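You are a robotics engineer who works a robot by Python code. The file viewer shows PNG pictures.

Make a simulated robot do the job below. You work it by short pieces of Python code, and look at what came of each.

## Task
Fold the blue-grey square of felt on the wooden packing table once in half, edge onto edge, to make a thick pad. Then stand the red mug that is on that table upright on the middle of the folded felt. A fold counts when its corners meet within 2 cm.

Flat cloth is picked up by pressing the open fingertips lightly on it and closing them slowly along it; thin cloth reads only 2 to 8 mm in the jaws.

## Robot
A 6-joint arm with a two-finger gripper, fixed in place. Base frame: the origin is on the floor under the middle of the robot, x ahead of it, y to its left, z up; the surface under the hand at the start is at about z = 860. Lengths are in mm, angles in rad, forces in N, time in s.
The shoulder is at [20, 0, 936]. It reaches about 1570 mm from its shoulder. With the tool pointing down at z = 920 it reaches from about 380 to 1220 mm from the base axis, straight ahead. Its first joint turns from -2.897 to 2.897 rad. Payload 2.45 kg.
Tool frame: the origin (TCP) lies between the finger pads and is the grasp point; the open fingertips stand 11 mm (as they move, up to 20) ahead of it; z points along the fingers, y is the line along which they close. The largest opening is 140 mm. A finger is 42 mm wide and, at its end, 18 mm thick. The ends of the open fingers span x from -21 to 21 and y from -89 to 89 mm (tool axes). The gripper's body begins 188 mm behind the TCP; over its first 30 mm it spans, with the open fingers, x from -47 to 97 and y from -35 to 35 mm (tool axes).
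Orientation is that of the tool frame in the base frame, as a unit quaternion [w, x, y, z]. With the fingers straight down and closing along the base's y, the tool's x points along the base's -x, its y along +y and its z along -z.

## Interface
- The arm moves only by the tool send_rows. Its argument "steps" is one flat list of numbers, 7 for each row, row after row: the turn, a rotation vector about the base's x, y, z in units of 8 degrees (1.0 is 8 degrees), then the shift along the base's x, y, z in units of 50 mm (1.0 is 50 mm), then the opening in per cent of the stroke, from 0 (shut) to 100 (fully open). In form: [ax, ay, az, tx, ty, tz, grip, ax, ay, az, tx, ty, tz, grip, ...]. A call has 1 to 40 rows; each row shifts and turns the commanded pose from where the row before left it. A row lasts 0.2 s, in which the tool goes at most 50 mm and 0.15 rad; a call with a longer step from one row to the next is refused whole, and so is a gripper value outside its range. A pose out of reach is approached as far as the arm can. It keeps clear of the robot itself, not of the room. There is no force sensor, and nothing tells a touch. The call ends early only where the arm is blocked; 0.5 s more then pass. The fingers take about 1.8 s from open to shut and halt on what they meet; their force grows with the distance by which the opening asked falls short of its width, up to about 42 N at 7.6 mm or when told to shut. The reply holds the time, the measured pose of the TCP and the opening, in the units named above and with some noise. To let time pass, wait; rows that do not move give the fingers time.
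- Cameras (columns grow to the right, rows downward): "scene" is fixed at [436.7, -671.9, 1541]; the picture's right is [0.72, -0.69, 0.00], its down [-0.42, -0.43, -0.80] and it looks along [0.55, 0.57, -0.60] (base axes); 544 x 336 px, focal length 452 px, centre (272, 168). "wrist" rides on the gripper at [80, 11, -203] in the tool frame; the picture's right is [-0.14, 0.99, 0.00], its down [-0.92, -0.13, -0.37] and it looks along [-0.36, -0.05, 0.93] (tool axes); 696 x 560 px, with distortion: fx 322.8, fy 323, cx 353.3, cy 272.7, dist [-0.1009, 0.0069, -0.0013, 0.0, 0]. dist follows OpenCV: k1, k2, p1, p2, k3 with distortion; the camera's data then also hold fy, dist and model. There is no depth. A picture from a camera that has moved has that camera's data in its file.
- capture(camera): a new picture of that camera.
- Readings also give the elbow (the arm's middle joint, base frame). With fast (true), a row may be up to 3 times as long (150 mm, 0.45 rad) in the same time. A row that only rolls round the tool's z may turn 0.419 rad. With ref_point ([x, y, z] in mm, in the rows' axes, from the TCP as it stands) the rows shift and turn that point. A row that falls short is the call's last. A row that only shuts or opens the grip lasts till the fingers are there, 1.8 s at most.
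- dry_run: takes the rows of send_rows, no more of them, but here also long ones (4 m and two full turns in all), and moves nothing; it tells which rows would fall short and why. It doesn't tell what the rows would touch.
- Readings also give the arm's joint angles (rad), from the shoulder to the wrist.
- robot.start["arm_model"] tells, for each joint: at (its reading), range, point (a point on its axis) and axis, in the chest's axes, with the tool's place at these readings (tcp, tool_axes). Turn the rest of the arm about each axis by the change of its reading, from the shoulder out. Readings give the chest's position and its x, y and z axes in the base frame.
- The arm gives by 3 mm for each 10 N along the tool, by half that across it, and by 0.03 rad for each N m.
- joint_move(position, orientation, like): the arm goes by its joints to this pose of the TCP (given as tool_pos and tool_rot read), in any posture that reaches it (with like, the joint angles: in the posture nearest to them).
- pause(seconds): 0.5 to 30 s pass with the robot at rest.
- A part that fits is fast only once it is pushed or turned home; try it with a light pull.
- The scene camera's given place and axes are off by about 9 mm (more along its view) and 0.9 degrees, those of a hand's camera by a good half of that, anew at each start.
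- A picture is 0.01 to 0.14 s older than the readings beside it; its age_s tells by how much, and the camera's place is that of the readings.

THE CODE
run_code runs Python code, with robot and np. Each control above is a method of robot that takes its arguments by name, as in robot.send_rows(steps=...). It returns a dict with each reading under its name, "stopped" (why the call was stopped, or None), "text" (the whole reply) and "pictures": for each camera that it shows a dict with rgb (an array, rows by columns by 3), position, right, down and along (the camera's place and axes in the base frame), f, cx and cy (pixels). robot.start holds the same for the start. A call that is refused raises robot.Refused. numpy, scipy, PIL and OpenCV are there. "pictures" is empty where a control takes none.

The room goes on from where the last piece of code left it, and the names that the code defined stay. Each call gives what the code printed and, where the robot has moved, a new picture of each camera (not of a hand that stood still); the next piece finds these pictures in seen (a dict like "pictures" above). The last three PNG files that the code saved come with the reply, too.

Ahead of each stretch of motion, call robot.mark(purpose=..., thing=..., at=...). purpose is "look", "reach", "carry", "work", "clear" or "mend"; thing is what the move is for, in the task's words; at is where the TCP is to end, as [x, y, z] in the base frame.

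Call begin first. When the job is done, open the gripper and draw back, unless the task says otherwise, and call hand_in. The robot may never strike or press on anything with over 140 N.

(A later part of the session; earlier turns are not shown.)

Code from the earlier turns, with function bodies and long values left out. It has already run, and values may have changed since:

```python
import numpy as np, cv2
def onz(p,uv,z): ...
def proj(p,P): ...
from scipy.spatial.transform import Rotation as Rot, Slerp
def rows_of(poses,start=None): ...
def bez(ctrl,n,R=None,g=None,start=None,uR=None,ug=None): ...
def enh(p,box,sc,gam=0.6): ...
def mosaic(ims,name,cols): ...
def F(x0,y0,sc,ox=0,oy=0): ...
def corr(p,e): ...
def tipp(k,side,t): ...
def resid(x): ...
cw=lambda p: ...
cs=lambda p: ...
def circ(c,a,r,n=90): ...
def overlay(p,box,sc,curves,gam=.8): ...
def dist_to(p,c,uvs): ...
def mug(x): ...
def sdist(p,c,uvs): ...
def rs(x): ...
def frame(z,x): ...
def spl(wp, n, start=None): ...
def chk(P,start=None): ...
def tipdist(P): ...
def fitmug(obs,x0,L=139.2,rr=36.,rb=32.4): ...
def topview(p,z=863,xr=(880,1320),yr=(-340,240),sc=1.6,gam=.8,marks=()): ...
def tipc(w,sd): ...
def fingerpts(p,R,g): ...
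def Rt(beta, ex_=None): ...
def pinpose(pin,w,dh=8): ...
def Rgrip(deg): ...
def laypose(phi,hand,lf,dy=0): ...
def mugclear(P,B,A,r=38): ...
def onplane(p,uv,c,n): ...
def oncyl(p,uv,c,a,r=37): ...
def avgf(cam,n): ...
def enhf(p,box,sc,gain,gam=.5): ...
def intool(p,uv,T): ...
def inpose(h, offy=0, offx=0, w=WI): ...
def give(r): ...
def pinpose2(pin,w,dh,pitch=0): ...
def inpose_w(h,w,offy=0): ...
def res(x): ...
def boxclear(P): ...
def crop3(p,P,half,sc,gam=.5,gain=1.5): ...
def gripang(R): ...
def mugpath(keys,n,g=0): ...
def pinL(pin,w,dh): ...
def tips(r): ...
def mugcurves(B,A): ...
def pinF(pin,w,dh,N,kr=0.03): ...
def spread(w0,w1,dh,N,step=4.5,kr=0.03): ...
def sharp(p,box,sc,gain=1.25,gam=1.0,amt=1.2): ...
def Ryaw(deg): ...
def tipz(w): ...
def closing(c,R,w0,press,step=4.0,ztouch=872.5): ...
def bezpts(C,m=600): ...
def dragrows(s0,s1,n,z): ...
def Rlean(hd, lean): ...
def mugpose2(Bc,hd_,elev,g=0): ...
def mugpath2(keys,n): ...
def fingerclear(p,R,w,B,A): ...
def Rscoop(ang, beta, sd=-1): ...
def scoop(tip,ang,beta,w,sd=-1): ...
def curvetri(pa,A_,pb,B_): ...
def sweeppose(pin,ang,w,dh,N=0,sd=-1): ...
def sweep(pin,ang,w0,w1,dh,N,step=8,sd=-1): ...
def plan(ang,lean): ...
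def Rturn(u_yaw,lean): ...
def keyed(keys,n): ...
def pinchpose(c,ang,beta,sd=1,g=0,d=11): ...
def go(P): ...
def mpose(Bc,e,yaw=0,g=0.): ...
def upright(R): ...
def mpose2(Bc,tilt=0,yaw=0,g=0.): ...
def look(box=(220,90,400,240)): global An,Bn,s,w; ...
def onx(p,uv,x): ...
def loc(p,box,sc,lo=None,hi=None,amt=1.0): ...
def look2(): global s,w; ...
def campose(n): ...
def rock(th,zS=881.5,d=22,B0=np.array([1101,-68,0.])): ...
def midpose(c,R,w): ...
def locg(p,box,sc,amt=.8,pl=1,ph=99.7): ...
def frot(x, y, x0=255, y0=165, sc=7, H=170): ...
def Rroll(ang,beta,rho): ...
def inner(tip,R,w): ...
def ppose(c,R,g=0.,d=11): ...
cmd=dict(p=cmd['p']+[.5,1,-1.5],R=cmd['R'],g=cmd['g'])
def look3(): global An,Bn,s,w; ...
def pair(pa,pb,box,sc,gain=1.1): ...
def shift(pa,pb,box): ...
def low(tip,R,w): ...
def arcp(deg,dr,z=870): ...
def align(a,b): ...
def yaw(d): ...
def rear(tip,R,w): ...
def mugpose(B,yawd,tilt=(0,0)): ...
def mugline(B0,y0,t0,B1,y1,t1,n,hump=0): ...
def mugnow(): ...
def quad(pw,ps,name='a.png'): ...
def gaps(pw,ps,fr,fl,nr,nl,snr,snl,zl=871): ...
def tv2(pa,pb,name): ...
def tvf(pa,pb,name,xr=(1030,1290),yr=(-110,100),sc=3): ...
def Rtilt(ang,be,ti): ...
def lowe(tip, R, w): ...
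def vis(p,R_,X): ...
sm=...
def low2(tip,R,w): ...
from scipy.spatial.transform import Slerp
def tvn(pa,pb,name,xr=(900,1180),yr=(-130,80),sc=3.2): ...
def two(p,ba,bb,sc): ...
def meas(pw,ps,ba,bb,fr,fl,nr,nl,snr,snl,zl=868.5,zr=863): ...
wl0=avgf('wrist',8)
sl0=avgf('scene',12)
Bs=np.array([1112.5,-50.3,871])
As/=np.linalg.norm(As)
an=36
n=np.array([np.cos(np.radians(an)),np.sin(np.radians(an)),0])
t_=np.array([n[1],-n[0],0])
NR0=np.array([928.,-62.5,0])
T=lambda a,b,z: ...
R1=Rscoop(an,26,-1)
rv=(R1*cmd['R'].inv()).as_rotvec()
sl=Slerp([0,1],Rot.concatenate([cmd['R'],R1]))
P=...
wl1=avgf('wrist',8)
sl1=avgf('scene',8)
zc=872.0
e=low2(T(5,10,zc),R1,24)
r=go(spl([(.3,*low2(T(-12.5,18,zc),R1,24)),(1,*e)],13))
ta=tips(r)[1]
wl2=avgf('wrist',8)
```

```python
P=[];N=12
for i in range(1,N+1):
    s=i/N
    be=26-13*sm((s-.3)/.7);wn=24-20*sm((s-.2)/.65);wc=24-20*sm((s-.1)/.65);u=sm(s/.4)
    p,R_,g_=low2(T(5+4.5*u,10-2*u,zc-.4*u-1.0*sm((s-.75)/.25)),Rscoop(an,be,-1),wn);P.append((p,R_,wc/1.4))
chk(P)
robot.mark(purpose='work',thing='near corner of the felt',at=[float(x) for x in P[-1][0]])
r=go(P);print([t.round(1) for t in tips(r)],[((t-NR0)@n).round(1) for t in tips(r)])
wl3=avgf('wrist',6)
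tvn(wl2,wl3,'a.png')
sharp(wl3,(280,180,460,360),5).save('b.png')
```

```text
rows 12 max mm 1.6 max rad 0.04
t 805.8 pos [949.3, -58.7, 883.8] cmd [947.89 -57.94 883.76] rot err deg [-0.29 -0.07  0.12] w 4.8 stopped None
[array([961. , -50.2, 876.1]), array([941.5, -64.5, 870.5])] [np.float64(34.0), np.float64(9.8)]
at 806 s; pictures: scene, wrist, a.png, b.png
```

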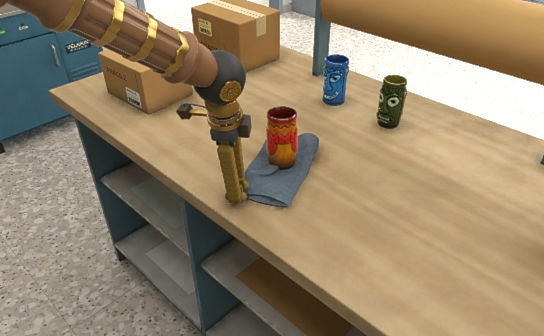

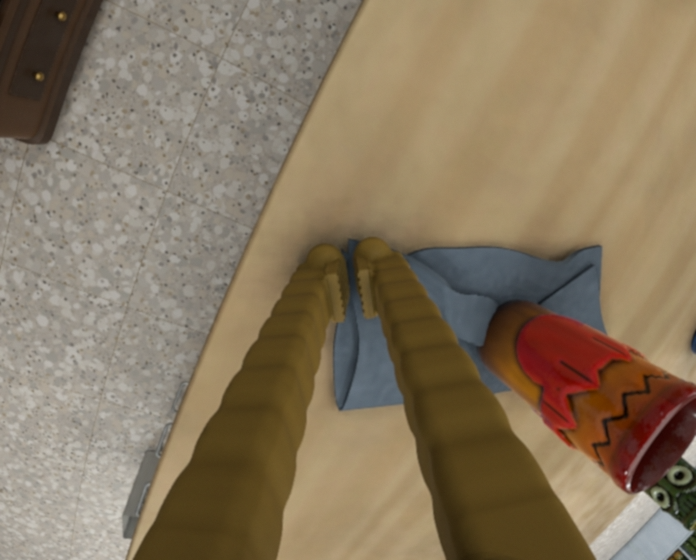

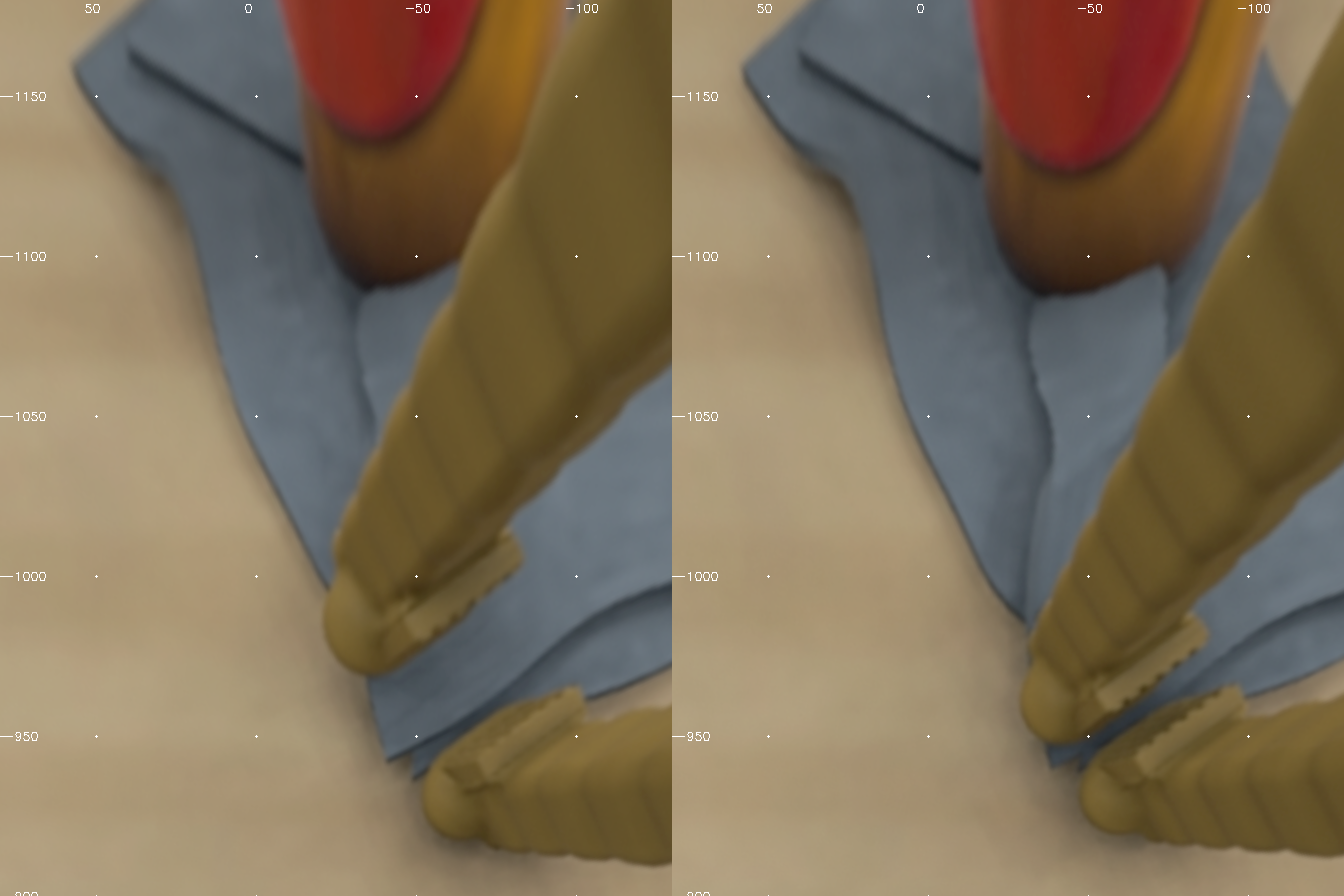

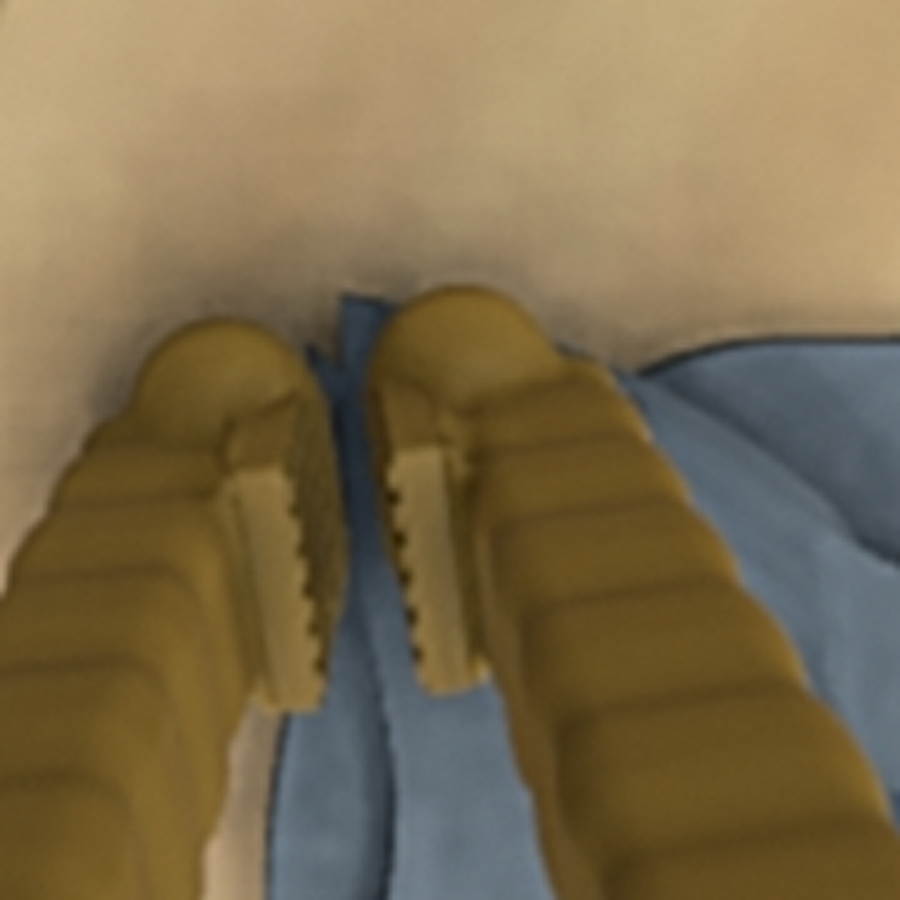

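```python
Bc=cmd['p']+cmd['R'].apply(tipc(4,1));d=np.array([np.cos(np.radians(243)),np.sin(np.radians(243)),0])
R10=Rscoop(an,10,-1)
e0=low(Bc+17*d+[0,0,-.2],R10,4)
robot.mark(purpose='work',thing='near corner of the felt',at=[float(x) for x in e0[0]])
P=spl([(.3,*low(Bc+2*d+[0,0,-.4],Rscoop(an,11,-1),4)),(1,*e0)],12)
r=go(P);print([t.round(1) for t in tips(r)])
wl4=avgf('wrist',8);sl4=avgf('scene',8)
tvn(wl3,wl4,'a.png')
print(shift(sl1,sl4,(275,112,298,140)))
```

```text
t 808.6 pos [941.0, -72.9, 884.9] cmd [940.52 -72.83 884.29] rot err deg [-0.15 -0.38  0.12] w 4.8 stopped None
[array([952.4, -64.6, 876.5]), array([932.7, -79. , 872.1])]
(array([-0.34,  0.03], dtype=float32), 0.9788635852704576)
at 809 s; pictures: scene, wrist, a.png
```

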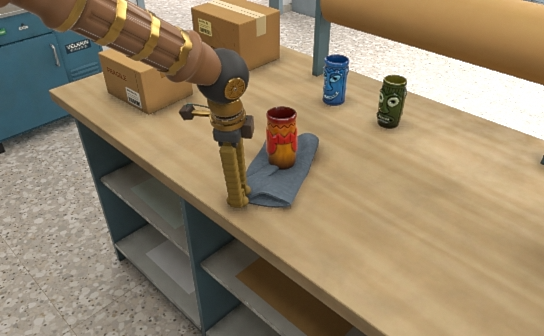

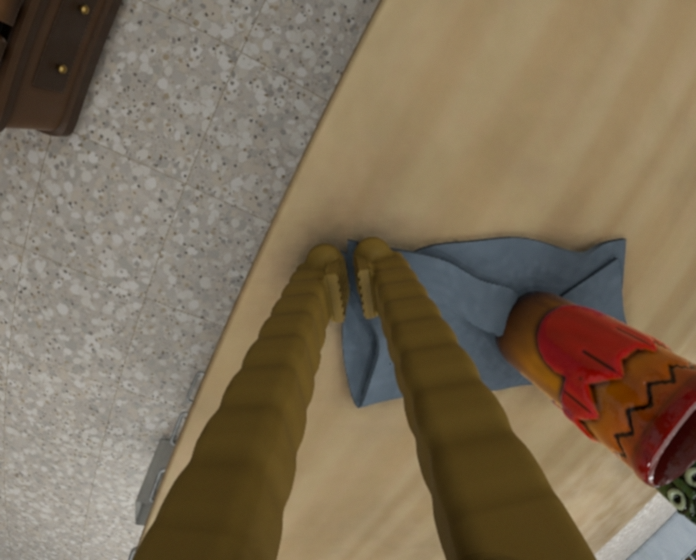

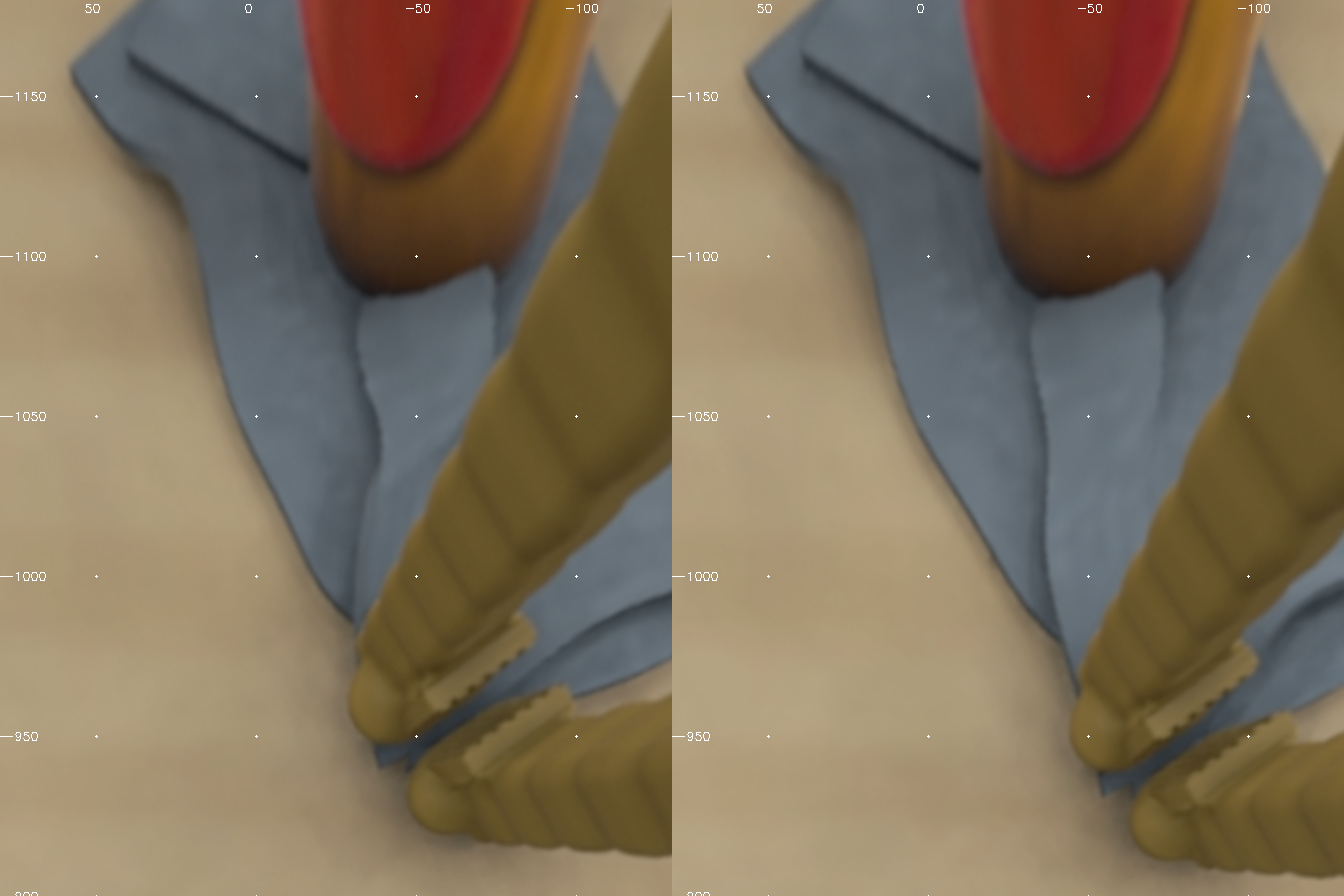

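```python
Bc2=cmd['p']+cmd['R'].apply(tipc(4,1));d2=np.array([np.cos(np.radians(262)),np.sin(np.radians(262)),0])
e0=low(Bc2+3.5*d2+[0,0,.2],R10,4)
robot.mark(purpose='work',thing='near corner of the felt',at=[float(x) for x in e0[0]])
r=go(spl([(1,*e0)],4))
e=low2(T(-22,24,896),Rscoop(an,20,-1),40)
robot.mark(purpose='clear',thing='near corner of the felt',at=[float(x) for x in e[0]])
P=spl([(.45,e0[0]+[0,0,11],R10,5/1.4),(1,*e)],14);chk(P)
r=go(P);robot.pause(seconds=1.5)
wl5=avgf('wrist',8);sl5=avgf('scene',8)
tvn(wl1,wl5,'a.png')
sharp(wl5,(280,180,460,360),5).save('b.png')
print(shift(sl1,sl5,(275,112,298,140)))
```

```text
t 809.5 pos [939.6, -76.2, 884.6] cmd [940.03 -76.3  884.49] rot err deg [-0.15 -0.38  0.12] w 4.8 stopped None
rows 14 max mm 3.8 max rad 0.034
t 813.1 pos [946.1, -80.8, 916.3] cmd [944.12 -80.46 916.44] rot err deg [-0.03 -0.05  0.29] w 42.5 stopped None
(array([-0.41,  0.01], dtype=float32), 0.9756098422408161)
at 815 s; pictures: scene, wrist, a.png, b.png
```

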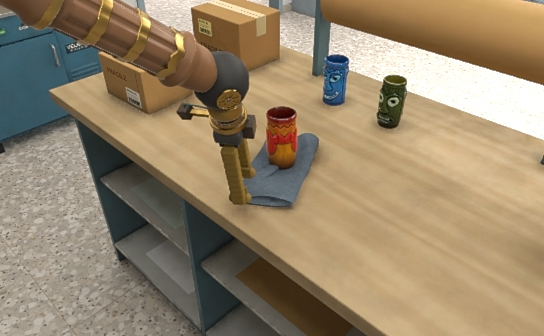

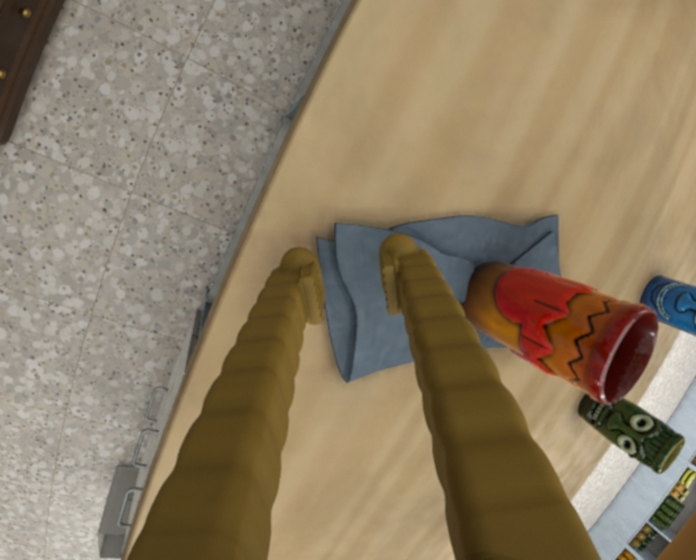

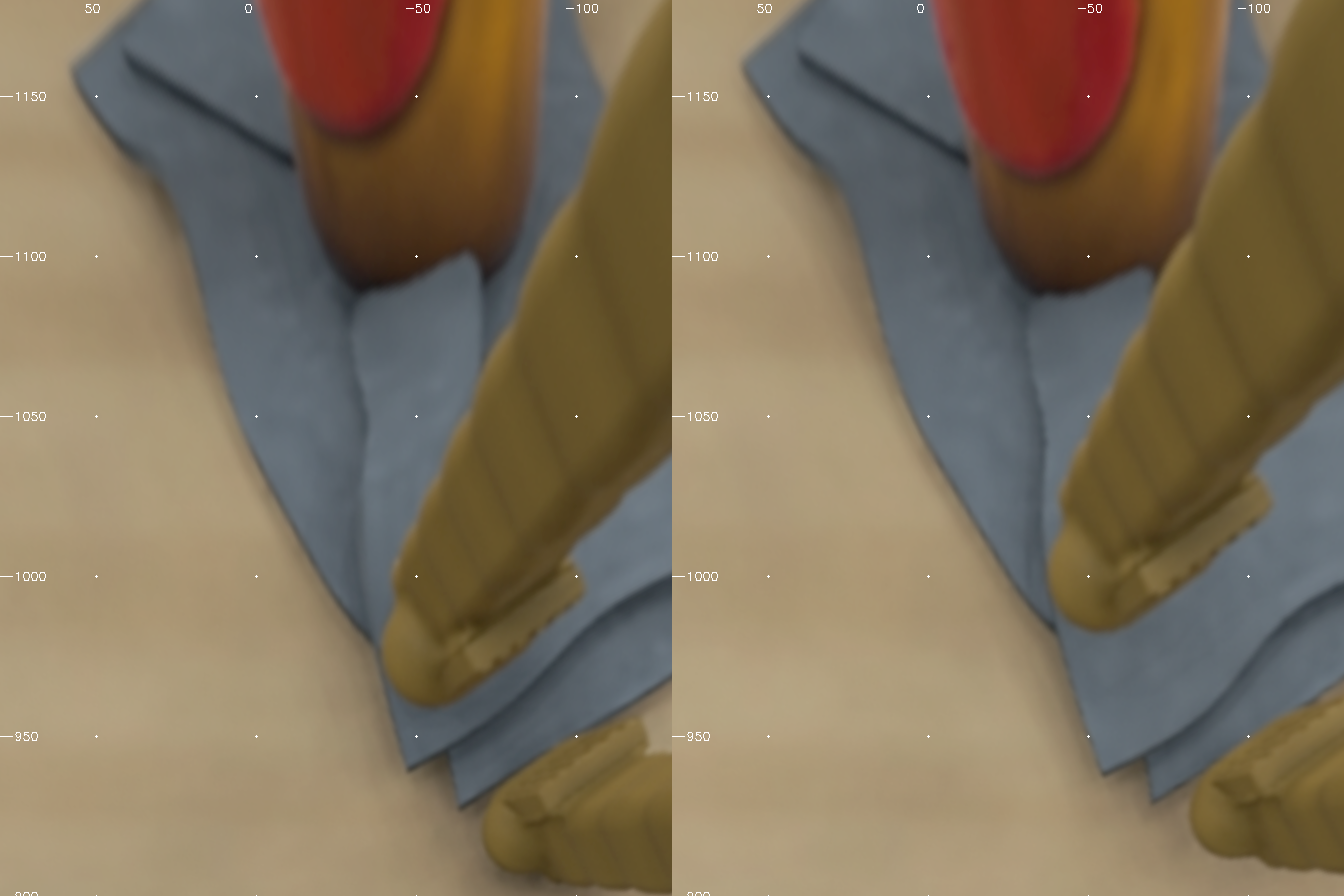

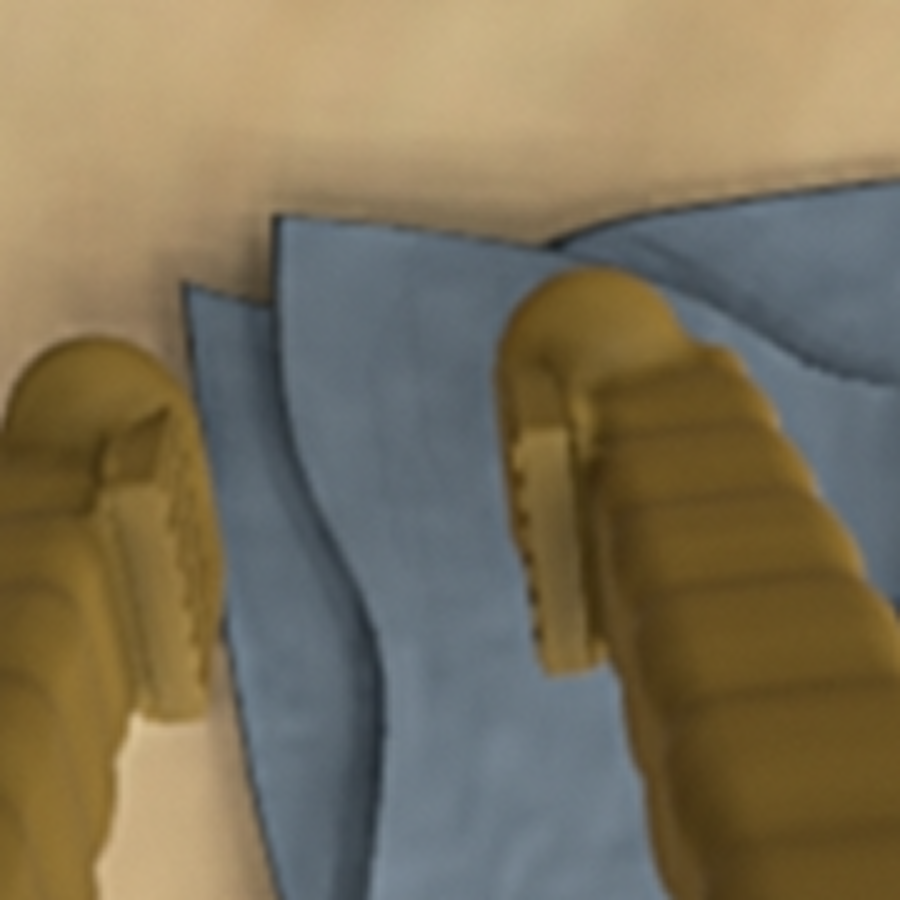

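```python
Wn=cw(wl5);g=F(280,180,5)
a=onz(Wn,g(183,283),864.5);b=onz(Wn,g(273,215),869.5);print(a.round(1),b.round(1),(b-a).round(1),np.linalg.norm(b-a).round(1))
As=np.array([0,.045,1]);As/=np.linalg.norm(As)
R4=Rscoop(36,22,-1);S0=np.array([1035,-8.5,0.])
e=low2(S0+[0,0,877],R4,22)
P=spl([(.35,*low2((955,-55,908),R4,32)),(.72,*low2((1025,-10,897),R4,22)),(1,*e)],14);chk(P)
print(robot.dry_run(steps=rows_of(P)[0])['text'][:400])
for p,R,g_ in P[::2]+[P[-1],low2(S0+[9,6,872],R4,22)]:
    print(p.round(),[(p+R.apply(tipc(g_*1.4,s))).round() for s in(1,-1)],[c[0] for c in fingerclear(p,R,g_*1.4,Bs,As)])
```

```text
[929.5 -70.  864.5] [936.2 -54.5 869.5] [ 6.7 15.5  5. ] 17.6
rows 14 max mm 19.2 max rad 0.011
every row is in reach
[946. -78. 918.] [array([971., -59., 918.]), array([926., -92., 897.])] [np.float64(139.7), np.float64(87.0)]
[957. -61. 924.] [array([981., -44., 924.]), array([939., -74., 904.])] [np.float64(122.7), np.float64(75.7)]
[972. -42. 928.] [array([995., -26., 927.]), array([956., -54., 908.])] [np.float64(102.4), np.float64(62.5)]
[999. -23. 925.] [array([1020.,   -7.,  924.]), array([984., -33., 906.])] [np.float64(73.4), np.float64(42.3)]
[1029.   -5.  919.] [array([1048.,    9.,  917.]), array([1016.,  -14.,  901.])] [np.float64(45.5), np.float64(25.9)]
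[1041.   -0.  910.] [array([1060.,   13.,  908.]), array([1029.,   -9.,  892.])] [np.float64(35.6), np.float64(20.5)]
[1047.    0.  898.] [array([1066.,   14.,  895.]), array([1034.,   -9.,  880.])] [np.float64(32.0), np.float64(17.9)]
[1047.    1.  895.] [array([1067.,   14.,  893.]), array([1035.,   -9.,  877.])] [np.float64(32.0), np.float64(17.6)]
[1056.    7.  890.] [array([1076.,   20.,  888.]), array([1044.,   -2.,  872.])] [np.float64(27.4), np.float64(16.2)]
at 815 s; pictures: scene, wrist
```

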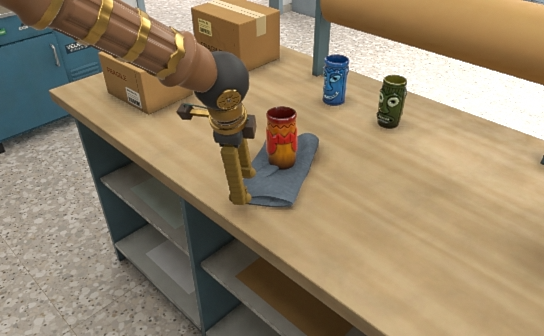

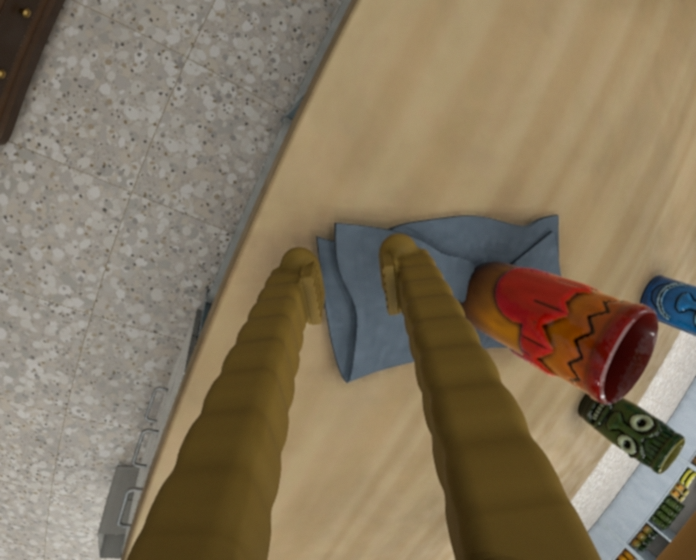

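```python
robot.mark(purpose='reach',thing='lower layer of the felt',at=[float(x) for x in e[0]])
r=go(P);ta=tips(r)[1];print(ta.round(1),(ta-S0-[0,0,877]).round(1))
wl6=avgf('wrist',8);sl6=avgf('scene',10)
sharp(wl6,(150,170,520,420),3).save('b.png')
loc(sl6,(222,150,312,212),12).save('c.png')
```

```text
t 818.0 pos [1048.5, -1.2, 895.2] cmd [1047.42    0.52  895.06] rot err deg [-0.26  0.05  0.21] w 22.2 stopped None
[1036.   -10.4  877.2] [ 1.  -1.9  0.2]
at 818 s; pictures: scene, wrist, b.png, c.png
```

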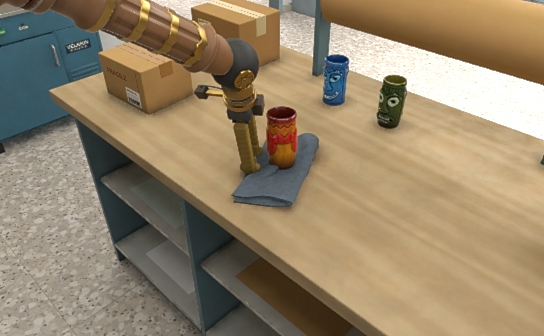

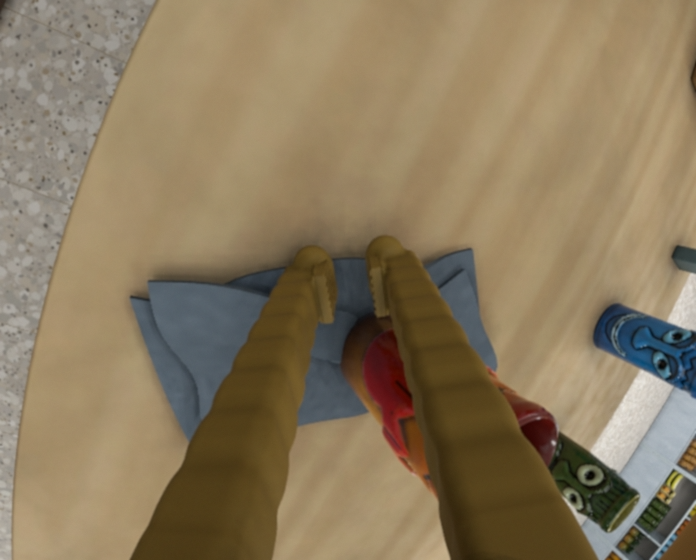

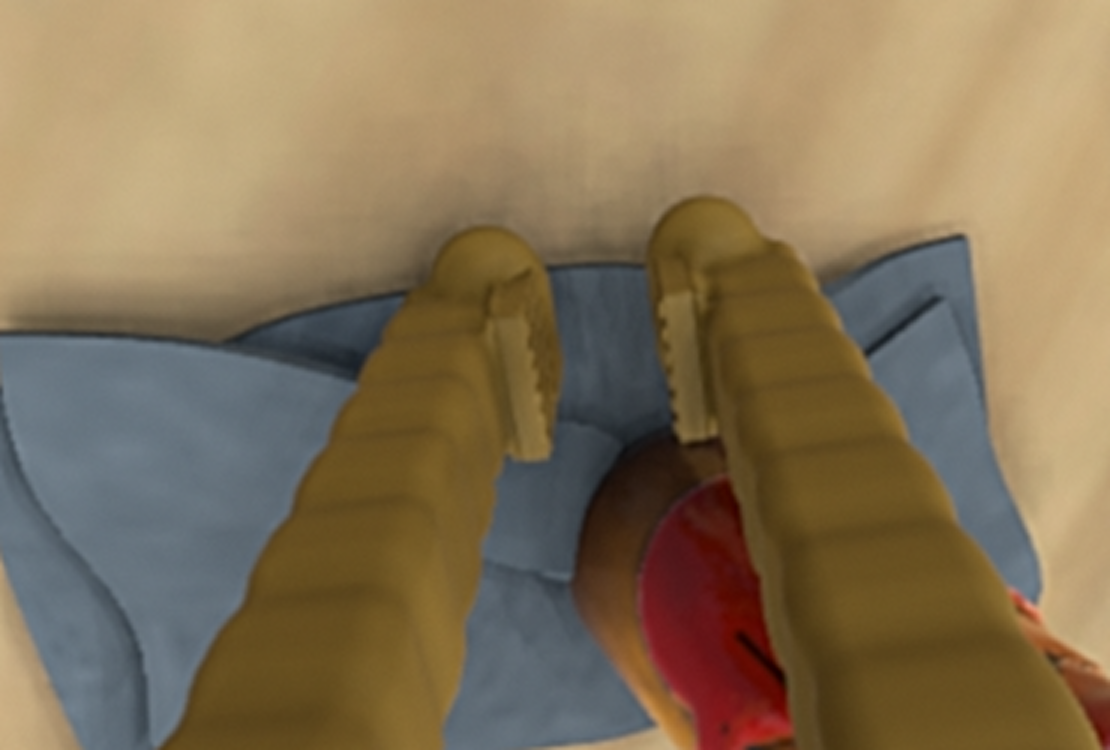

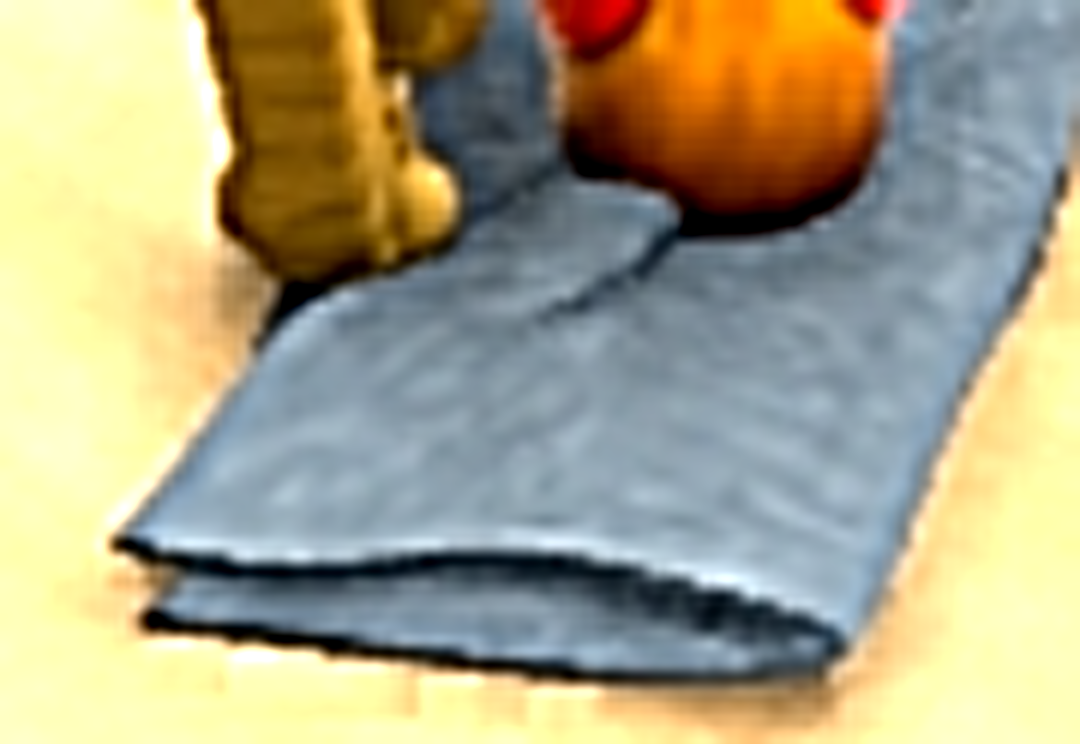

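```python
d=np.array([np.cos(np.radians(38)),np.sin(np.radians(38)),0]);S1=S0+[0,1,871.2]
e=low2(S1+7*d,R4,22)
robot.mark(purpose='work',thing='lower layer of the felt',at=[float(x) for x in e[0]])
P=spl([(1,*low2(S1,R4,22))],4);P+=spl([(1,*e)],6,start=dict(p=P[-1][0],R=R4,g=22/1.4))
r=go(P);print(tips(r)[1].round(1))
wl7=avgf('wrist',8);sl7=avgf('scene',10)
tvn(wl6,wl7,'a.png')
def cor4(pw,pts):
    W_=cw(pw);uv=proj(W_,np.array(pts,float));return [(int(u)-25,int(v)-25,int(u)+25,int(v)+25) for u,v in uv]
ba,bb=cor4(wl7,[[1159,52,866],[934,-60,867]]);print(ba,bb)
two(wl7,ba,bb,14).save('b.png')
loc(sl7,(222,150,312,212),12).save('c.png')
```

```text
t 820.2 pos [1052.5, 2.8, 891.0] cmd [1052.94    5.83  889.26] rot err deg [-0.49  0.14  0.34] w 22.2 stopped None
[1040.    -6.5  873. ]
(439, 234, 489, 284) (103, 267, 153, 317)
at 820 s; pictures: scene, wrist, a.png, b.png, c.png
```

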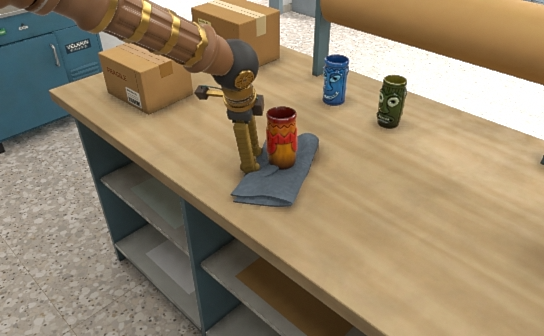

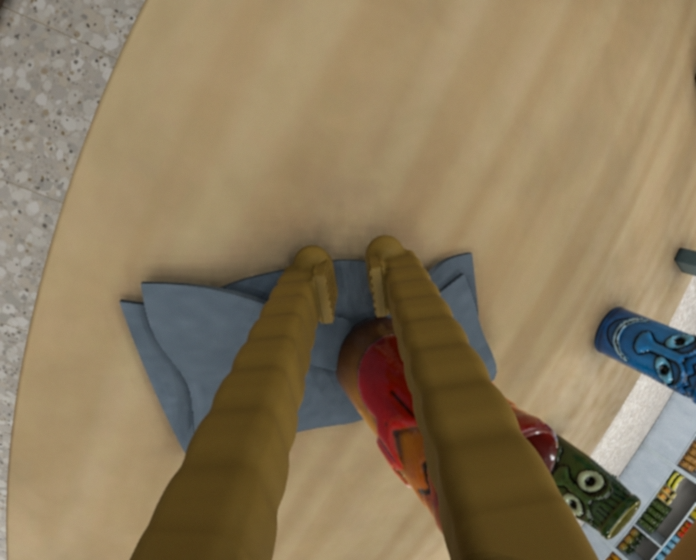

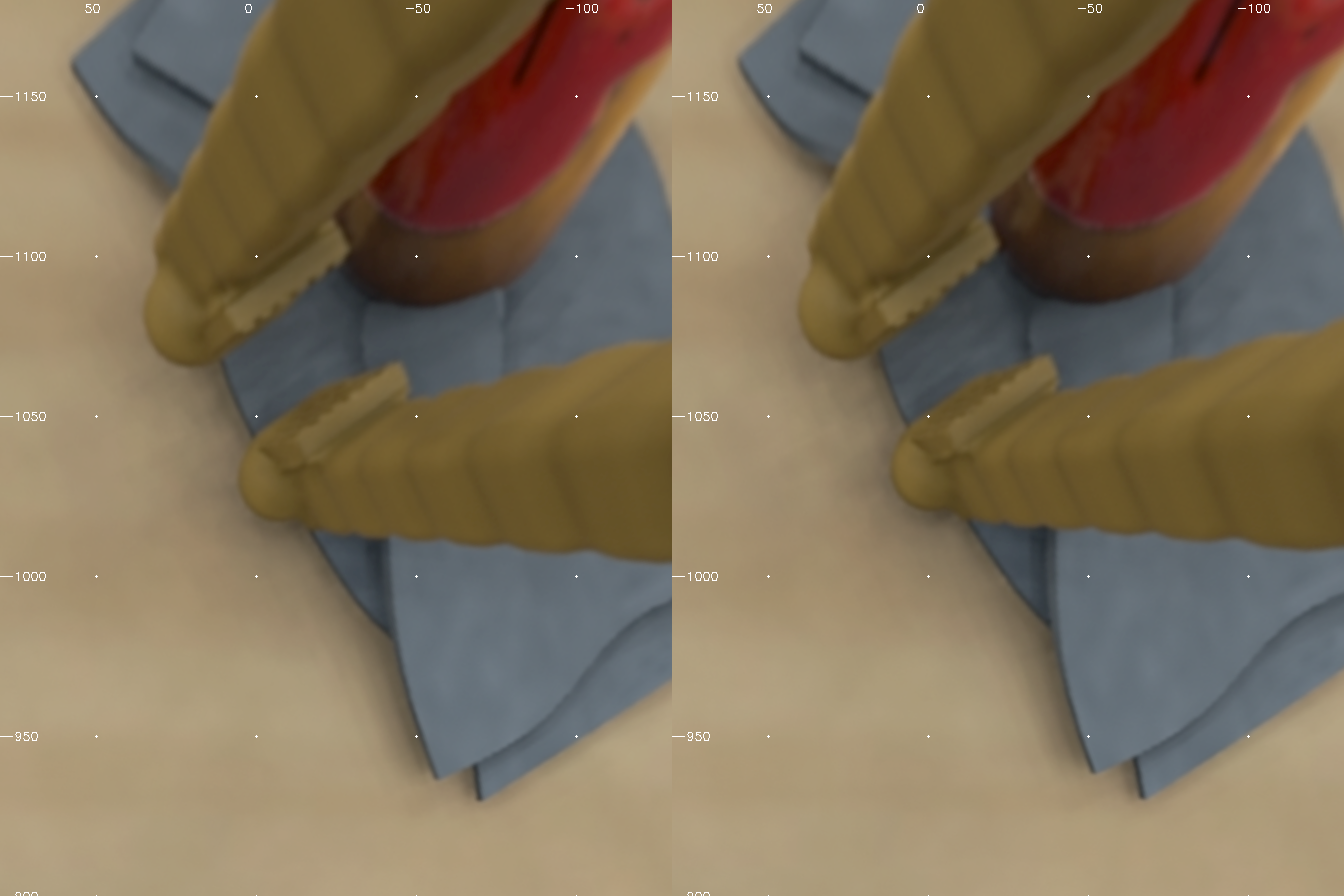

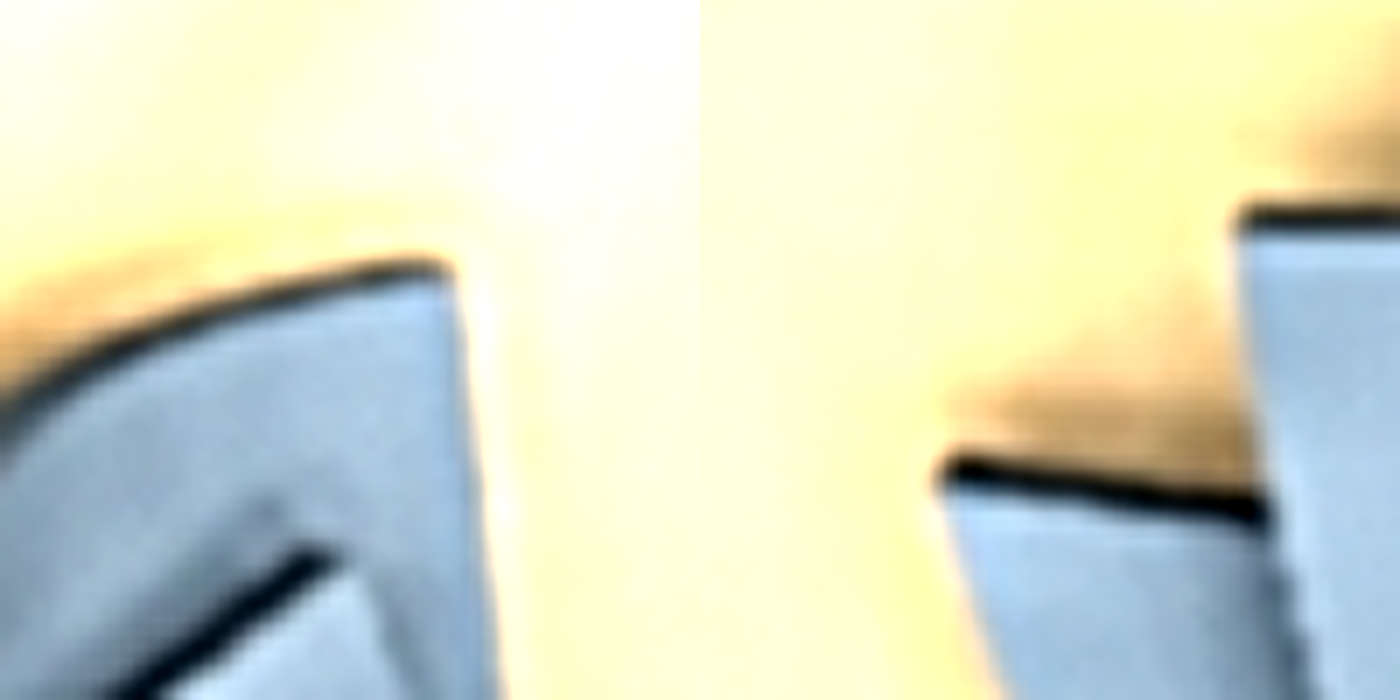

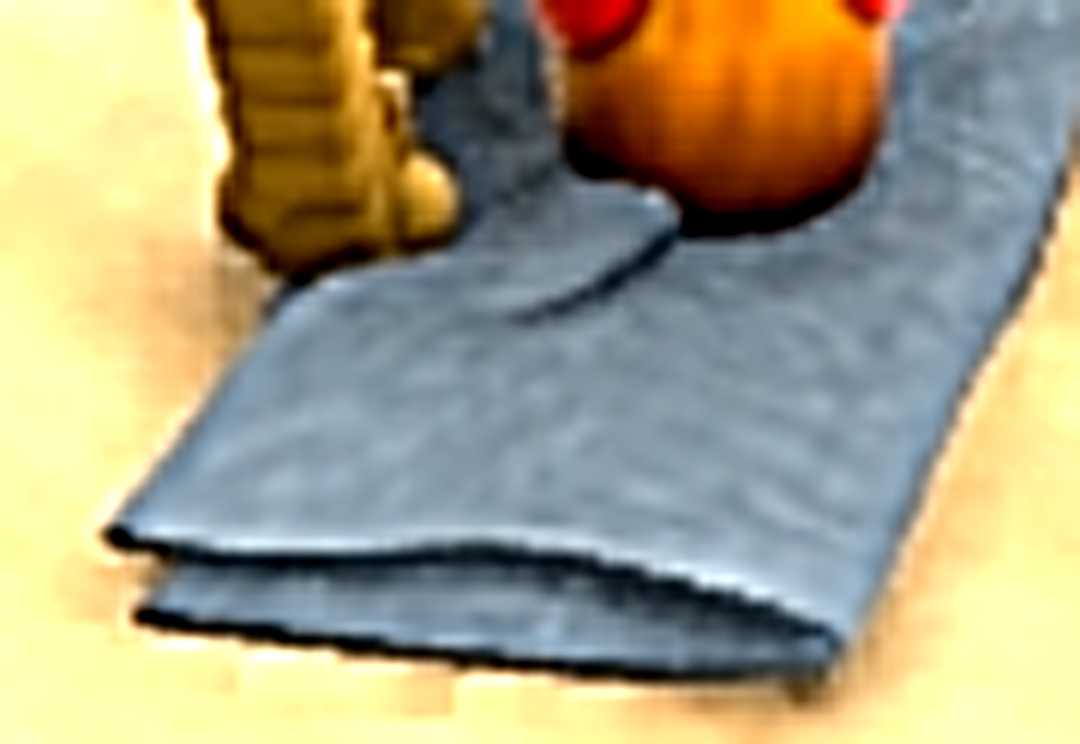

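```python
d2=np.array([np.cos(np.radians(30)),np.sin(np.radians(30)),0])
e=low2(S1+7*d+7.5*d2+[0,0,.3],R4,22)
robot.mark(purpose='work',thing='lower layer of the felt',at=[float(x) for x in e[0]])
r=go(spl([(1,*e)],6));print(tips(r)[1].round(1))
wl8=avgf('wrist',8);sl8=avgf('scene',10)
tvn(wl7,wl8,'a.png')
ba,bb=cor4(wl8,[[1160,52,866],[938,-55,867]]);print(ba,bb)
two(wl8,ba,bb,14).save('b.png')
loc(sl8,(222,150,312,212),12).save('c.png')
print(shift(sl6,sl8,(275,112,298,140)))
```

```text
t 821.7 pos [1058.1, 7.8, 891.1] cmd [1059.43    9.58  889.56] rot err deg [-0.5   0.32  0.1 ] w 22.2 stopped None
[1045.5   -1.5  873.1]
(434, 235, 484, 285) (102, 264, 152, 314)
(array([-0.14, -0.05], dtype=float32), 0.9869294478866064)
at 822 s; pictures: scene, wrist, a.png, b.png, c.png
```

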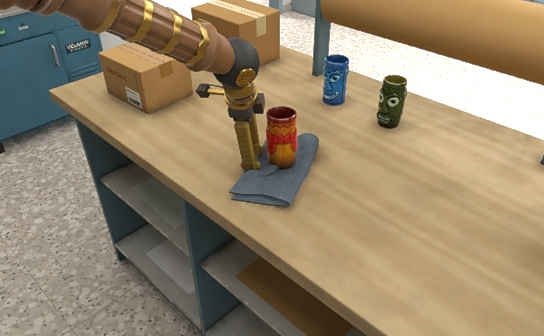

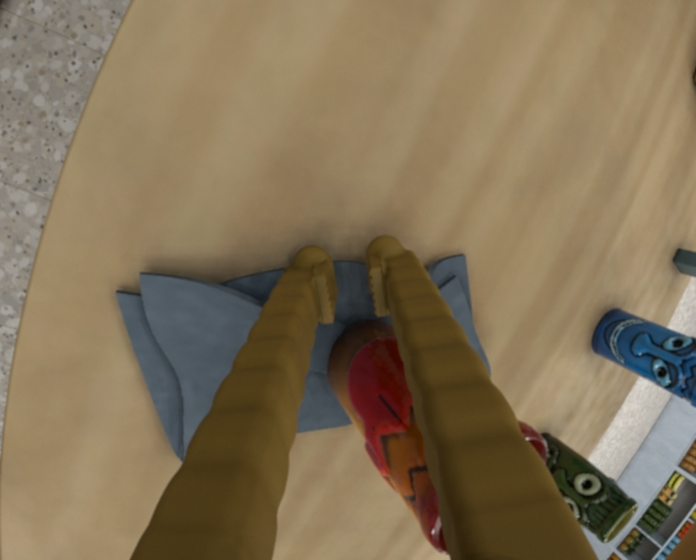

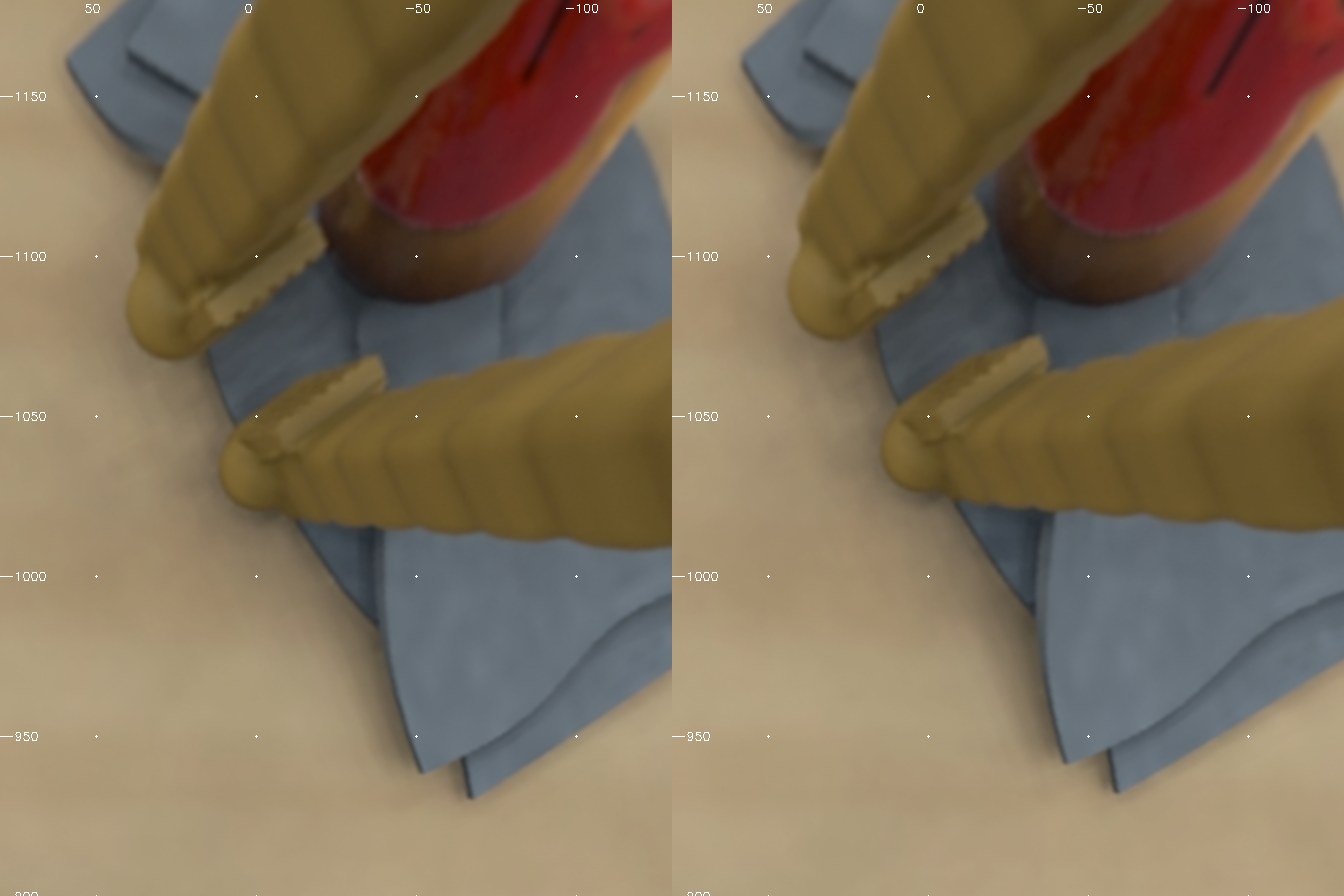

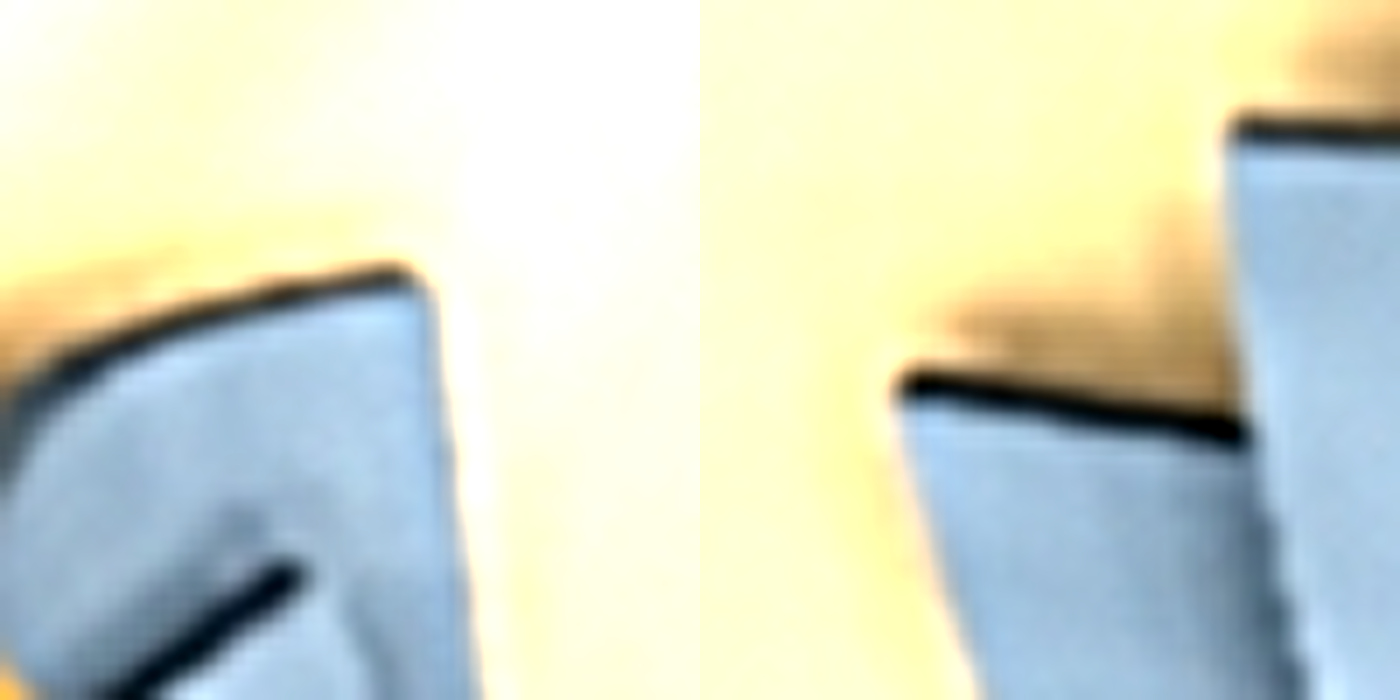

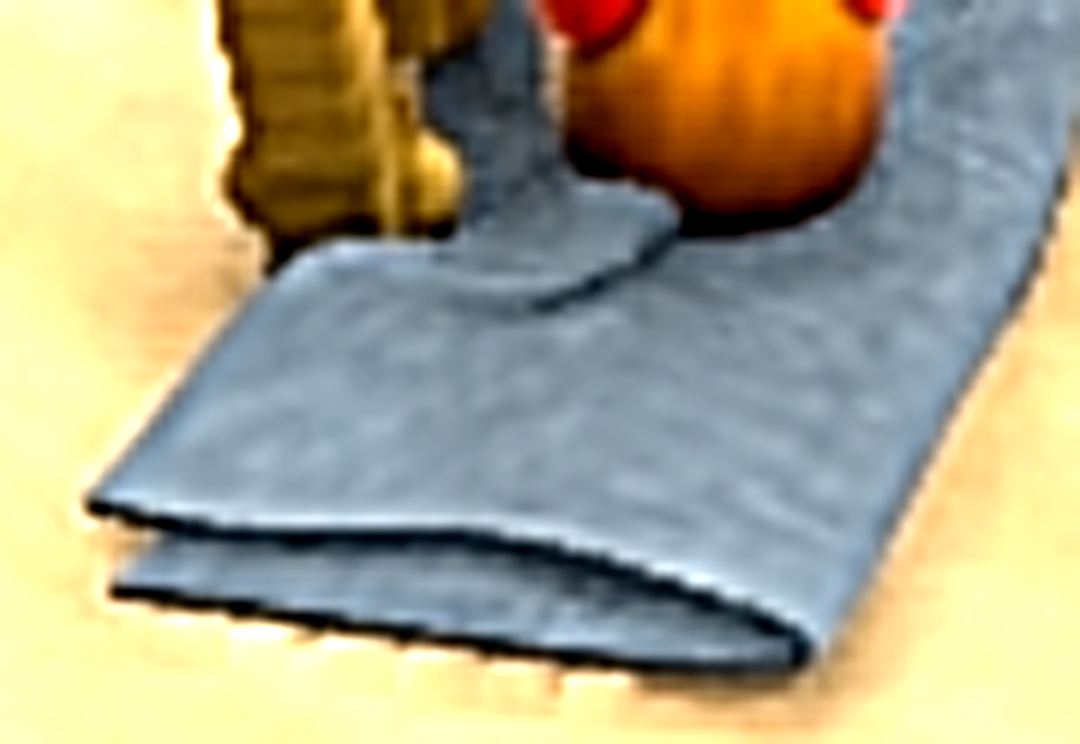

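```python
an=32;n=np.array([np.cos(np.radians(an)),np.sin(np.radians(an)),0]);t_=np.array([n[1],-n[0],0])
NR0=np.array([931.5,-59.5,0]);T=lambda a,b,z:NR0+a*n+b*t_+[0,0,z]
R1=Rscoop(an,26,-1)
e=low2(T(-16.5,11,874.5),R1,24)
A1=cmd['p']+cmd['R'].apply(tipc(22,-1))
P=spl([(.2,*low2(A1+[-1,0,12],R4,22)),(.45,*low2((1005,-18,905),R4,22)),(.75,*low2((930,-68,897),R1,24)),(.88,*low2(T(-17,11,883),R1,24)),(1,*e)],19);chk(P)
print(min(min(c[0] for c in fingerclear(p,R,g_*1.4,Bs,As)) for p,R,g_ in P))
for p,R,g_ in P[::2]: print([(p+R.apply(tipc(g_*1.4,s))).round() for s in(1,-1)])
robot.mark(purpose='reach',thing='near corner of the felt',at=[float(x) for x in e[0]])
r=go(P);ta=tips(r)[1];print(ta.round(1),((ta-NR0)@n).round(1),(ta-T(-16.5,11,874.5)).round(1))
wm0=avgf('wrist',8);sm0=avgf('scene',8)
topview(cw(wm0),z=865,xr=(900,1200),yr=(-190,90),sc=3.4).save('b.png')
sharp(wm0,(280,180,460,360),5).save('a.png')
```

```text
rows 19 max mm 19.1 max rad 0.026
16.8
[array([1078.,   23.,  889.]), array([1047.,    1.,  873.])]
[array([1078.,   23.,  896.]), array([1046.,    1.,  880.])]
[array([1073.,   22.,  905.]), array([1041.,   -1.,  889.])]
[array([1054.,   13.,  917.]), array([1022.,  -10.,  901.])]
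[array([1031.,    2.,  921.]), array([1000.,  -21.,  905.])]
[array([1002.,  -17.,  920.]), array([970., -39., 903.])]
[array([974., -38., 918.]), array([940., -59., 900.])]
[array([960., -51., 913.]), array([927., -72., 894.])]
[array([956., -57., 901.]), array([923., -78., 882.])]
[array([957., -57., 894.]), array([923., -78., 874.])]
t 825.9 pos [936.0, -71.3, 892.4] cmd [936.02 -69.65 894.03] rot err deg [-0.21 -0.17  0.13] w 24.0 stopped None
[923.4 -79.3 872.9] -17.4 [ 0.1 -1.8 -1.6]
at 826 s; pictures: scene, wrist, b.png, a.png
```

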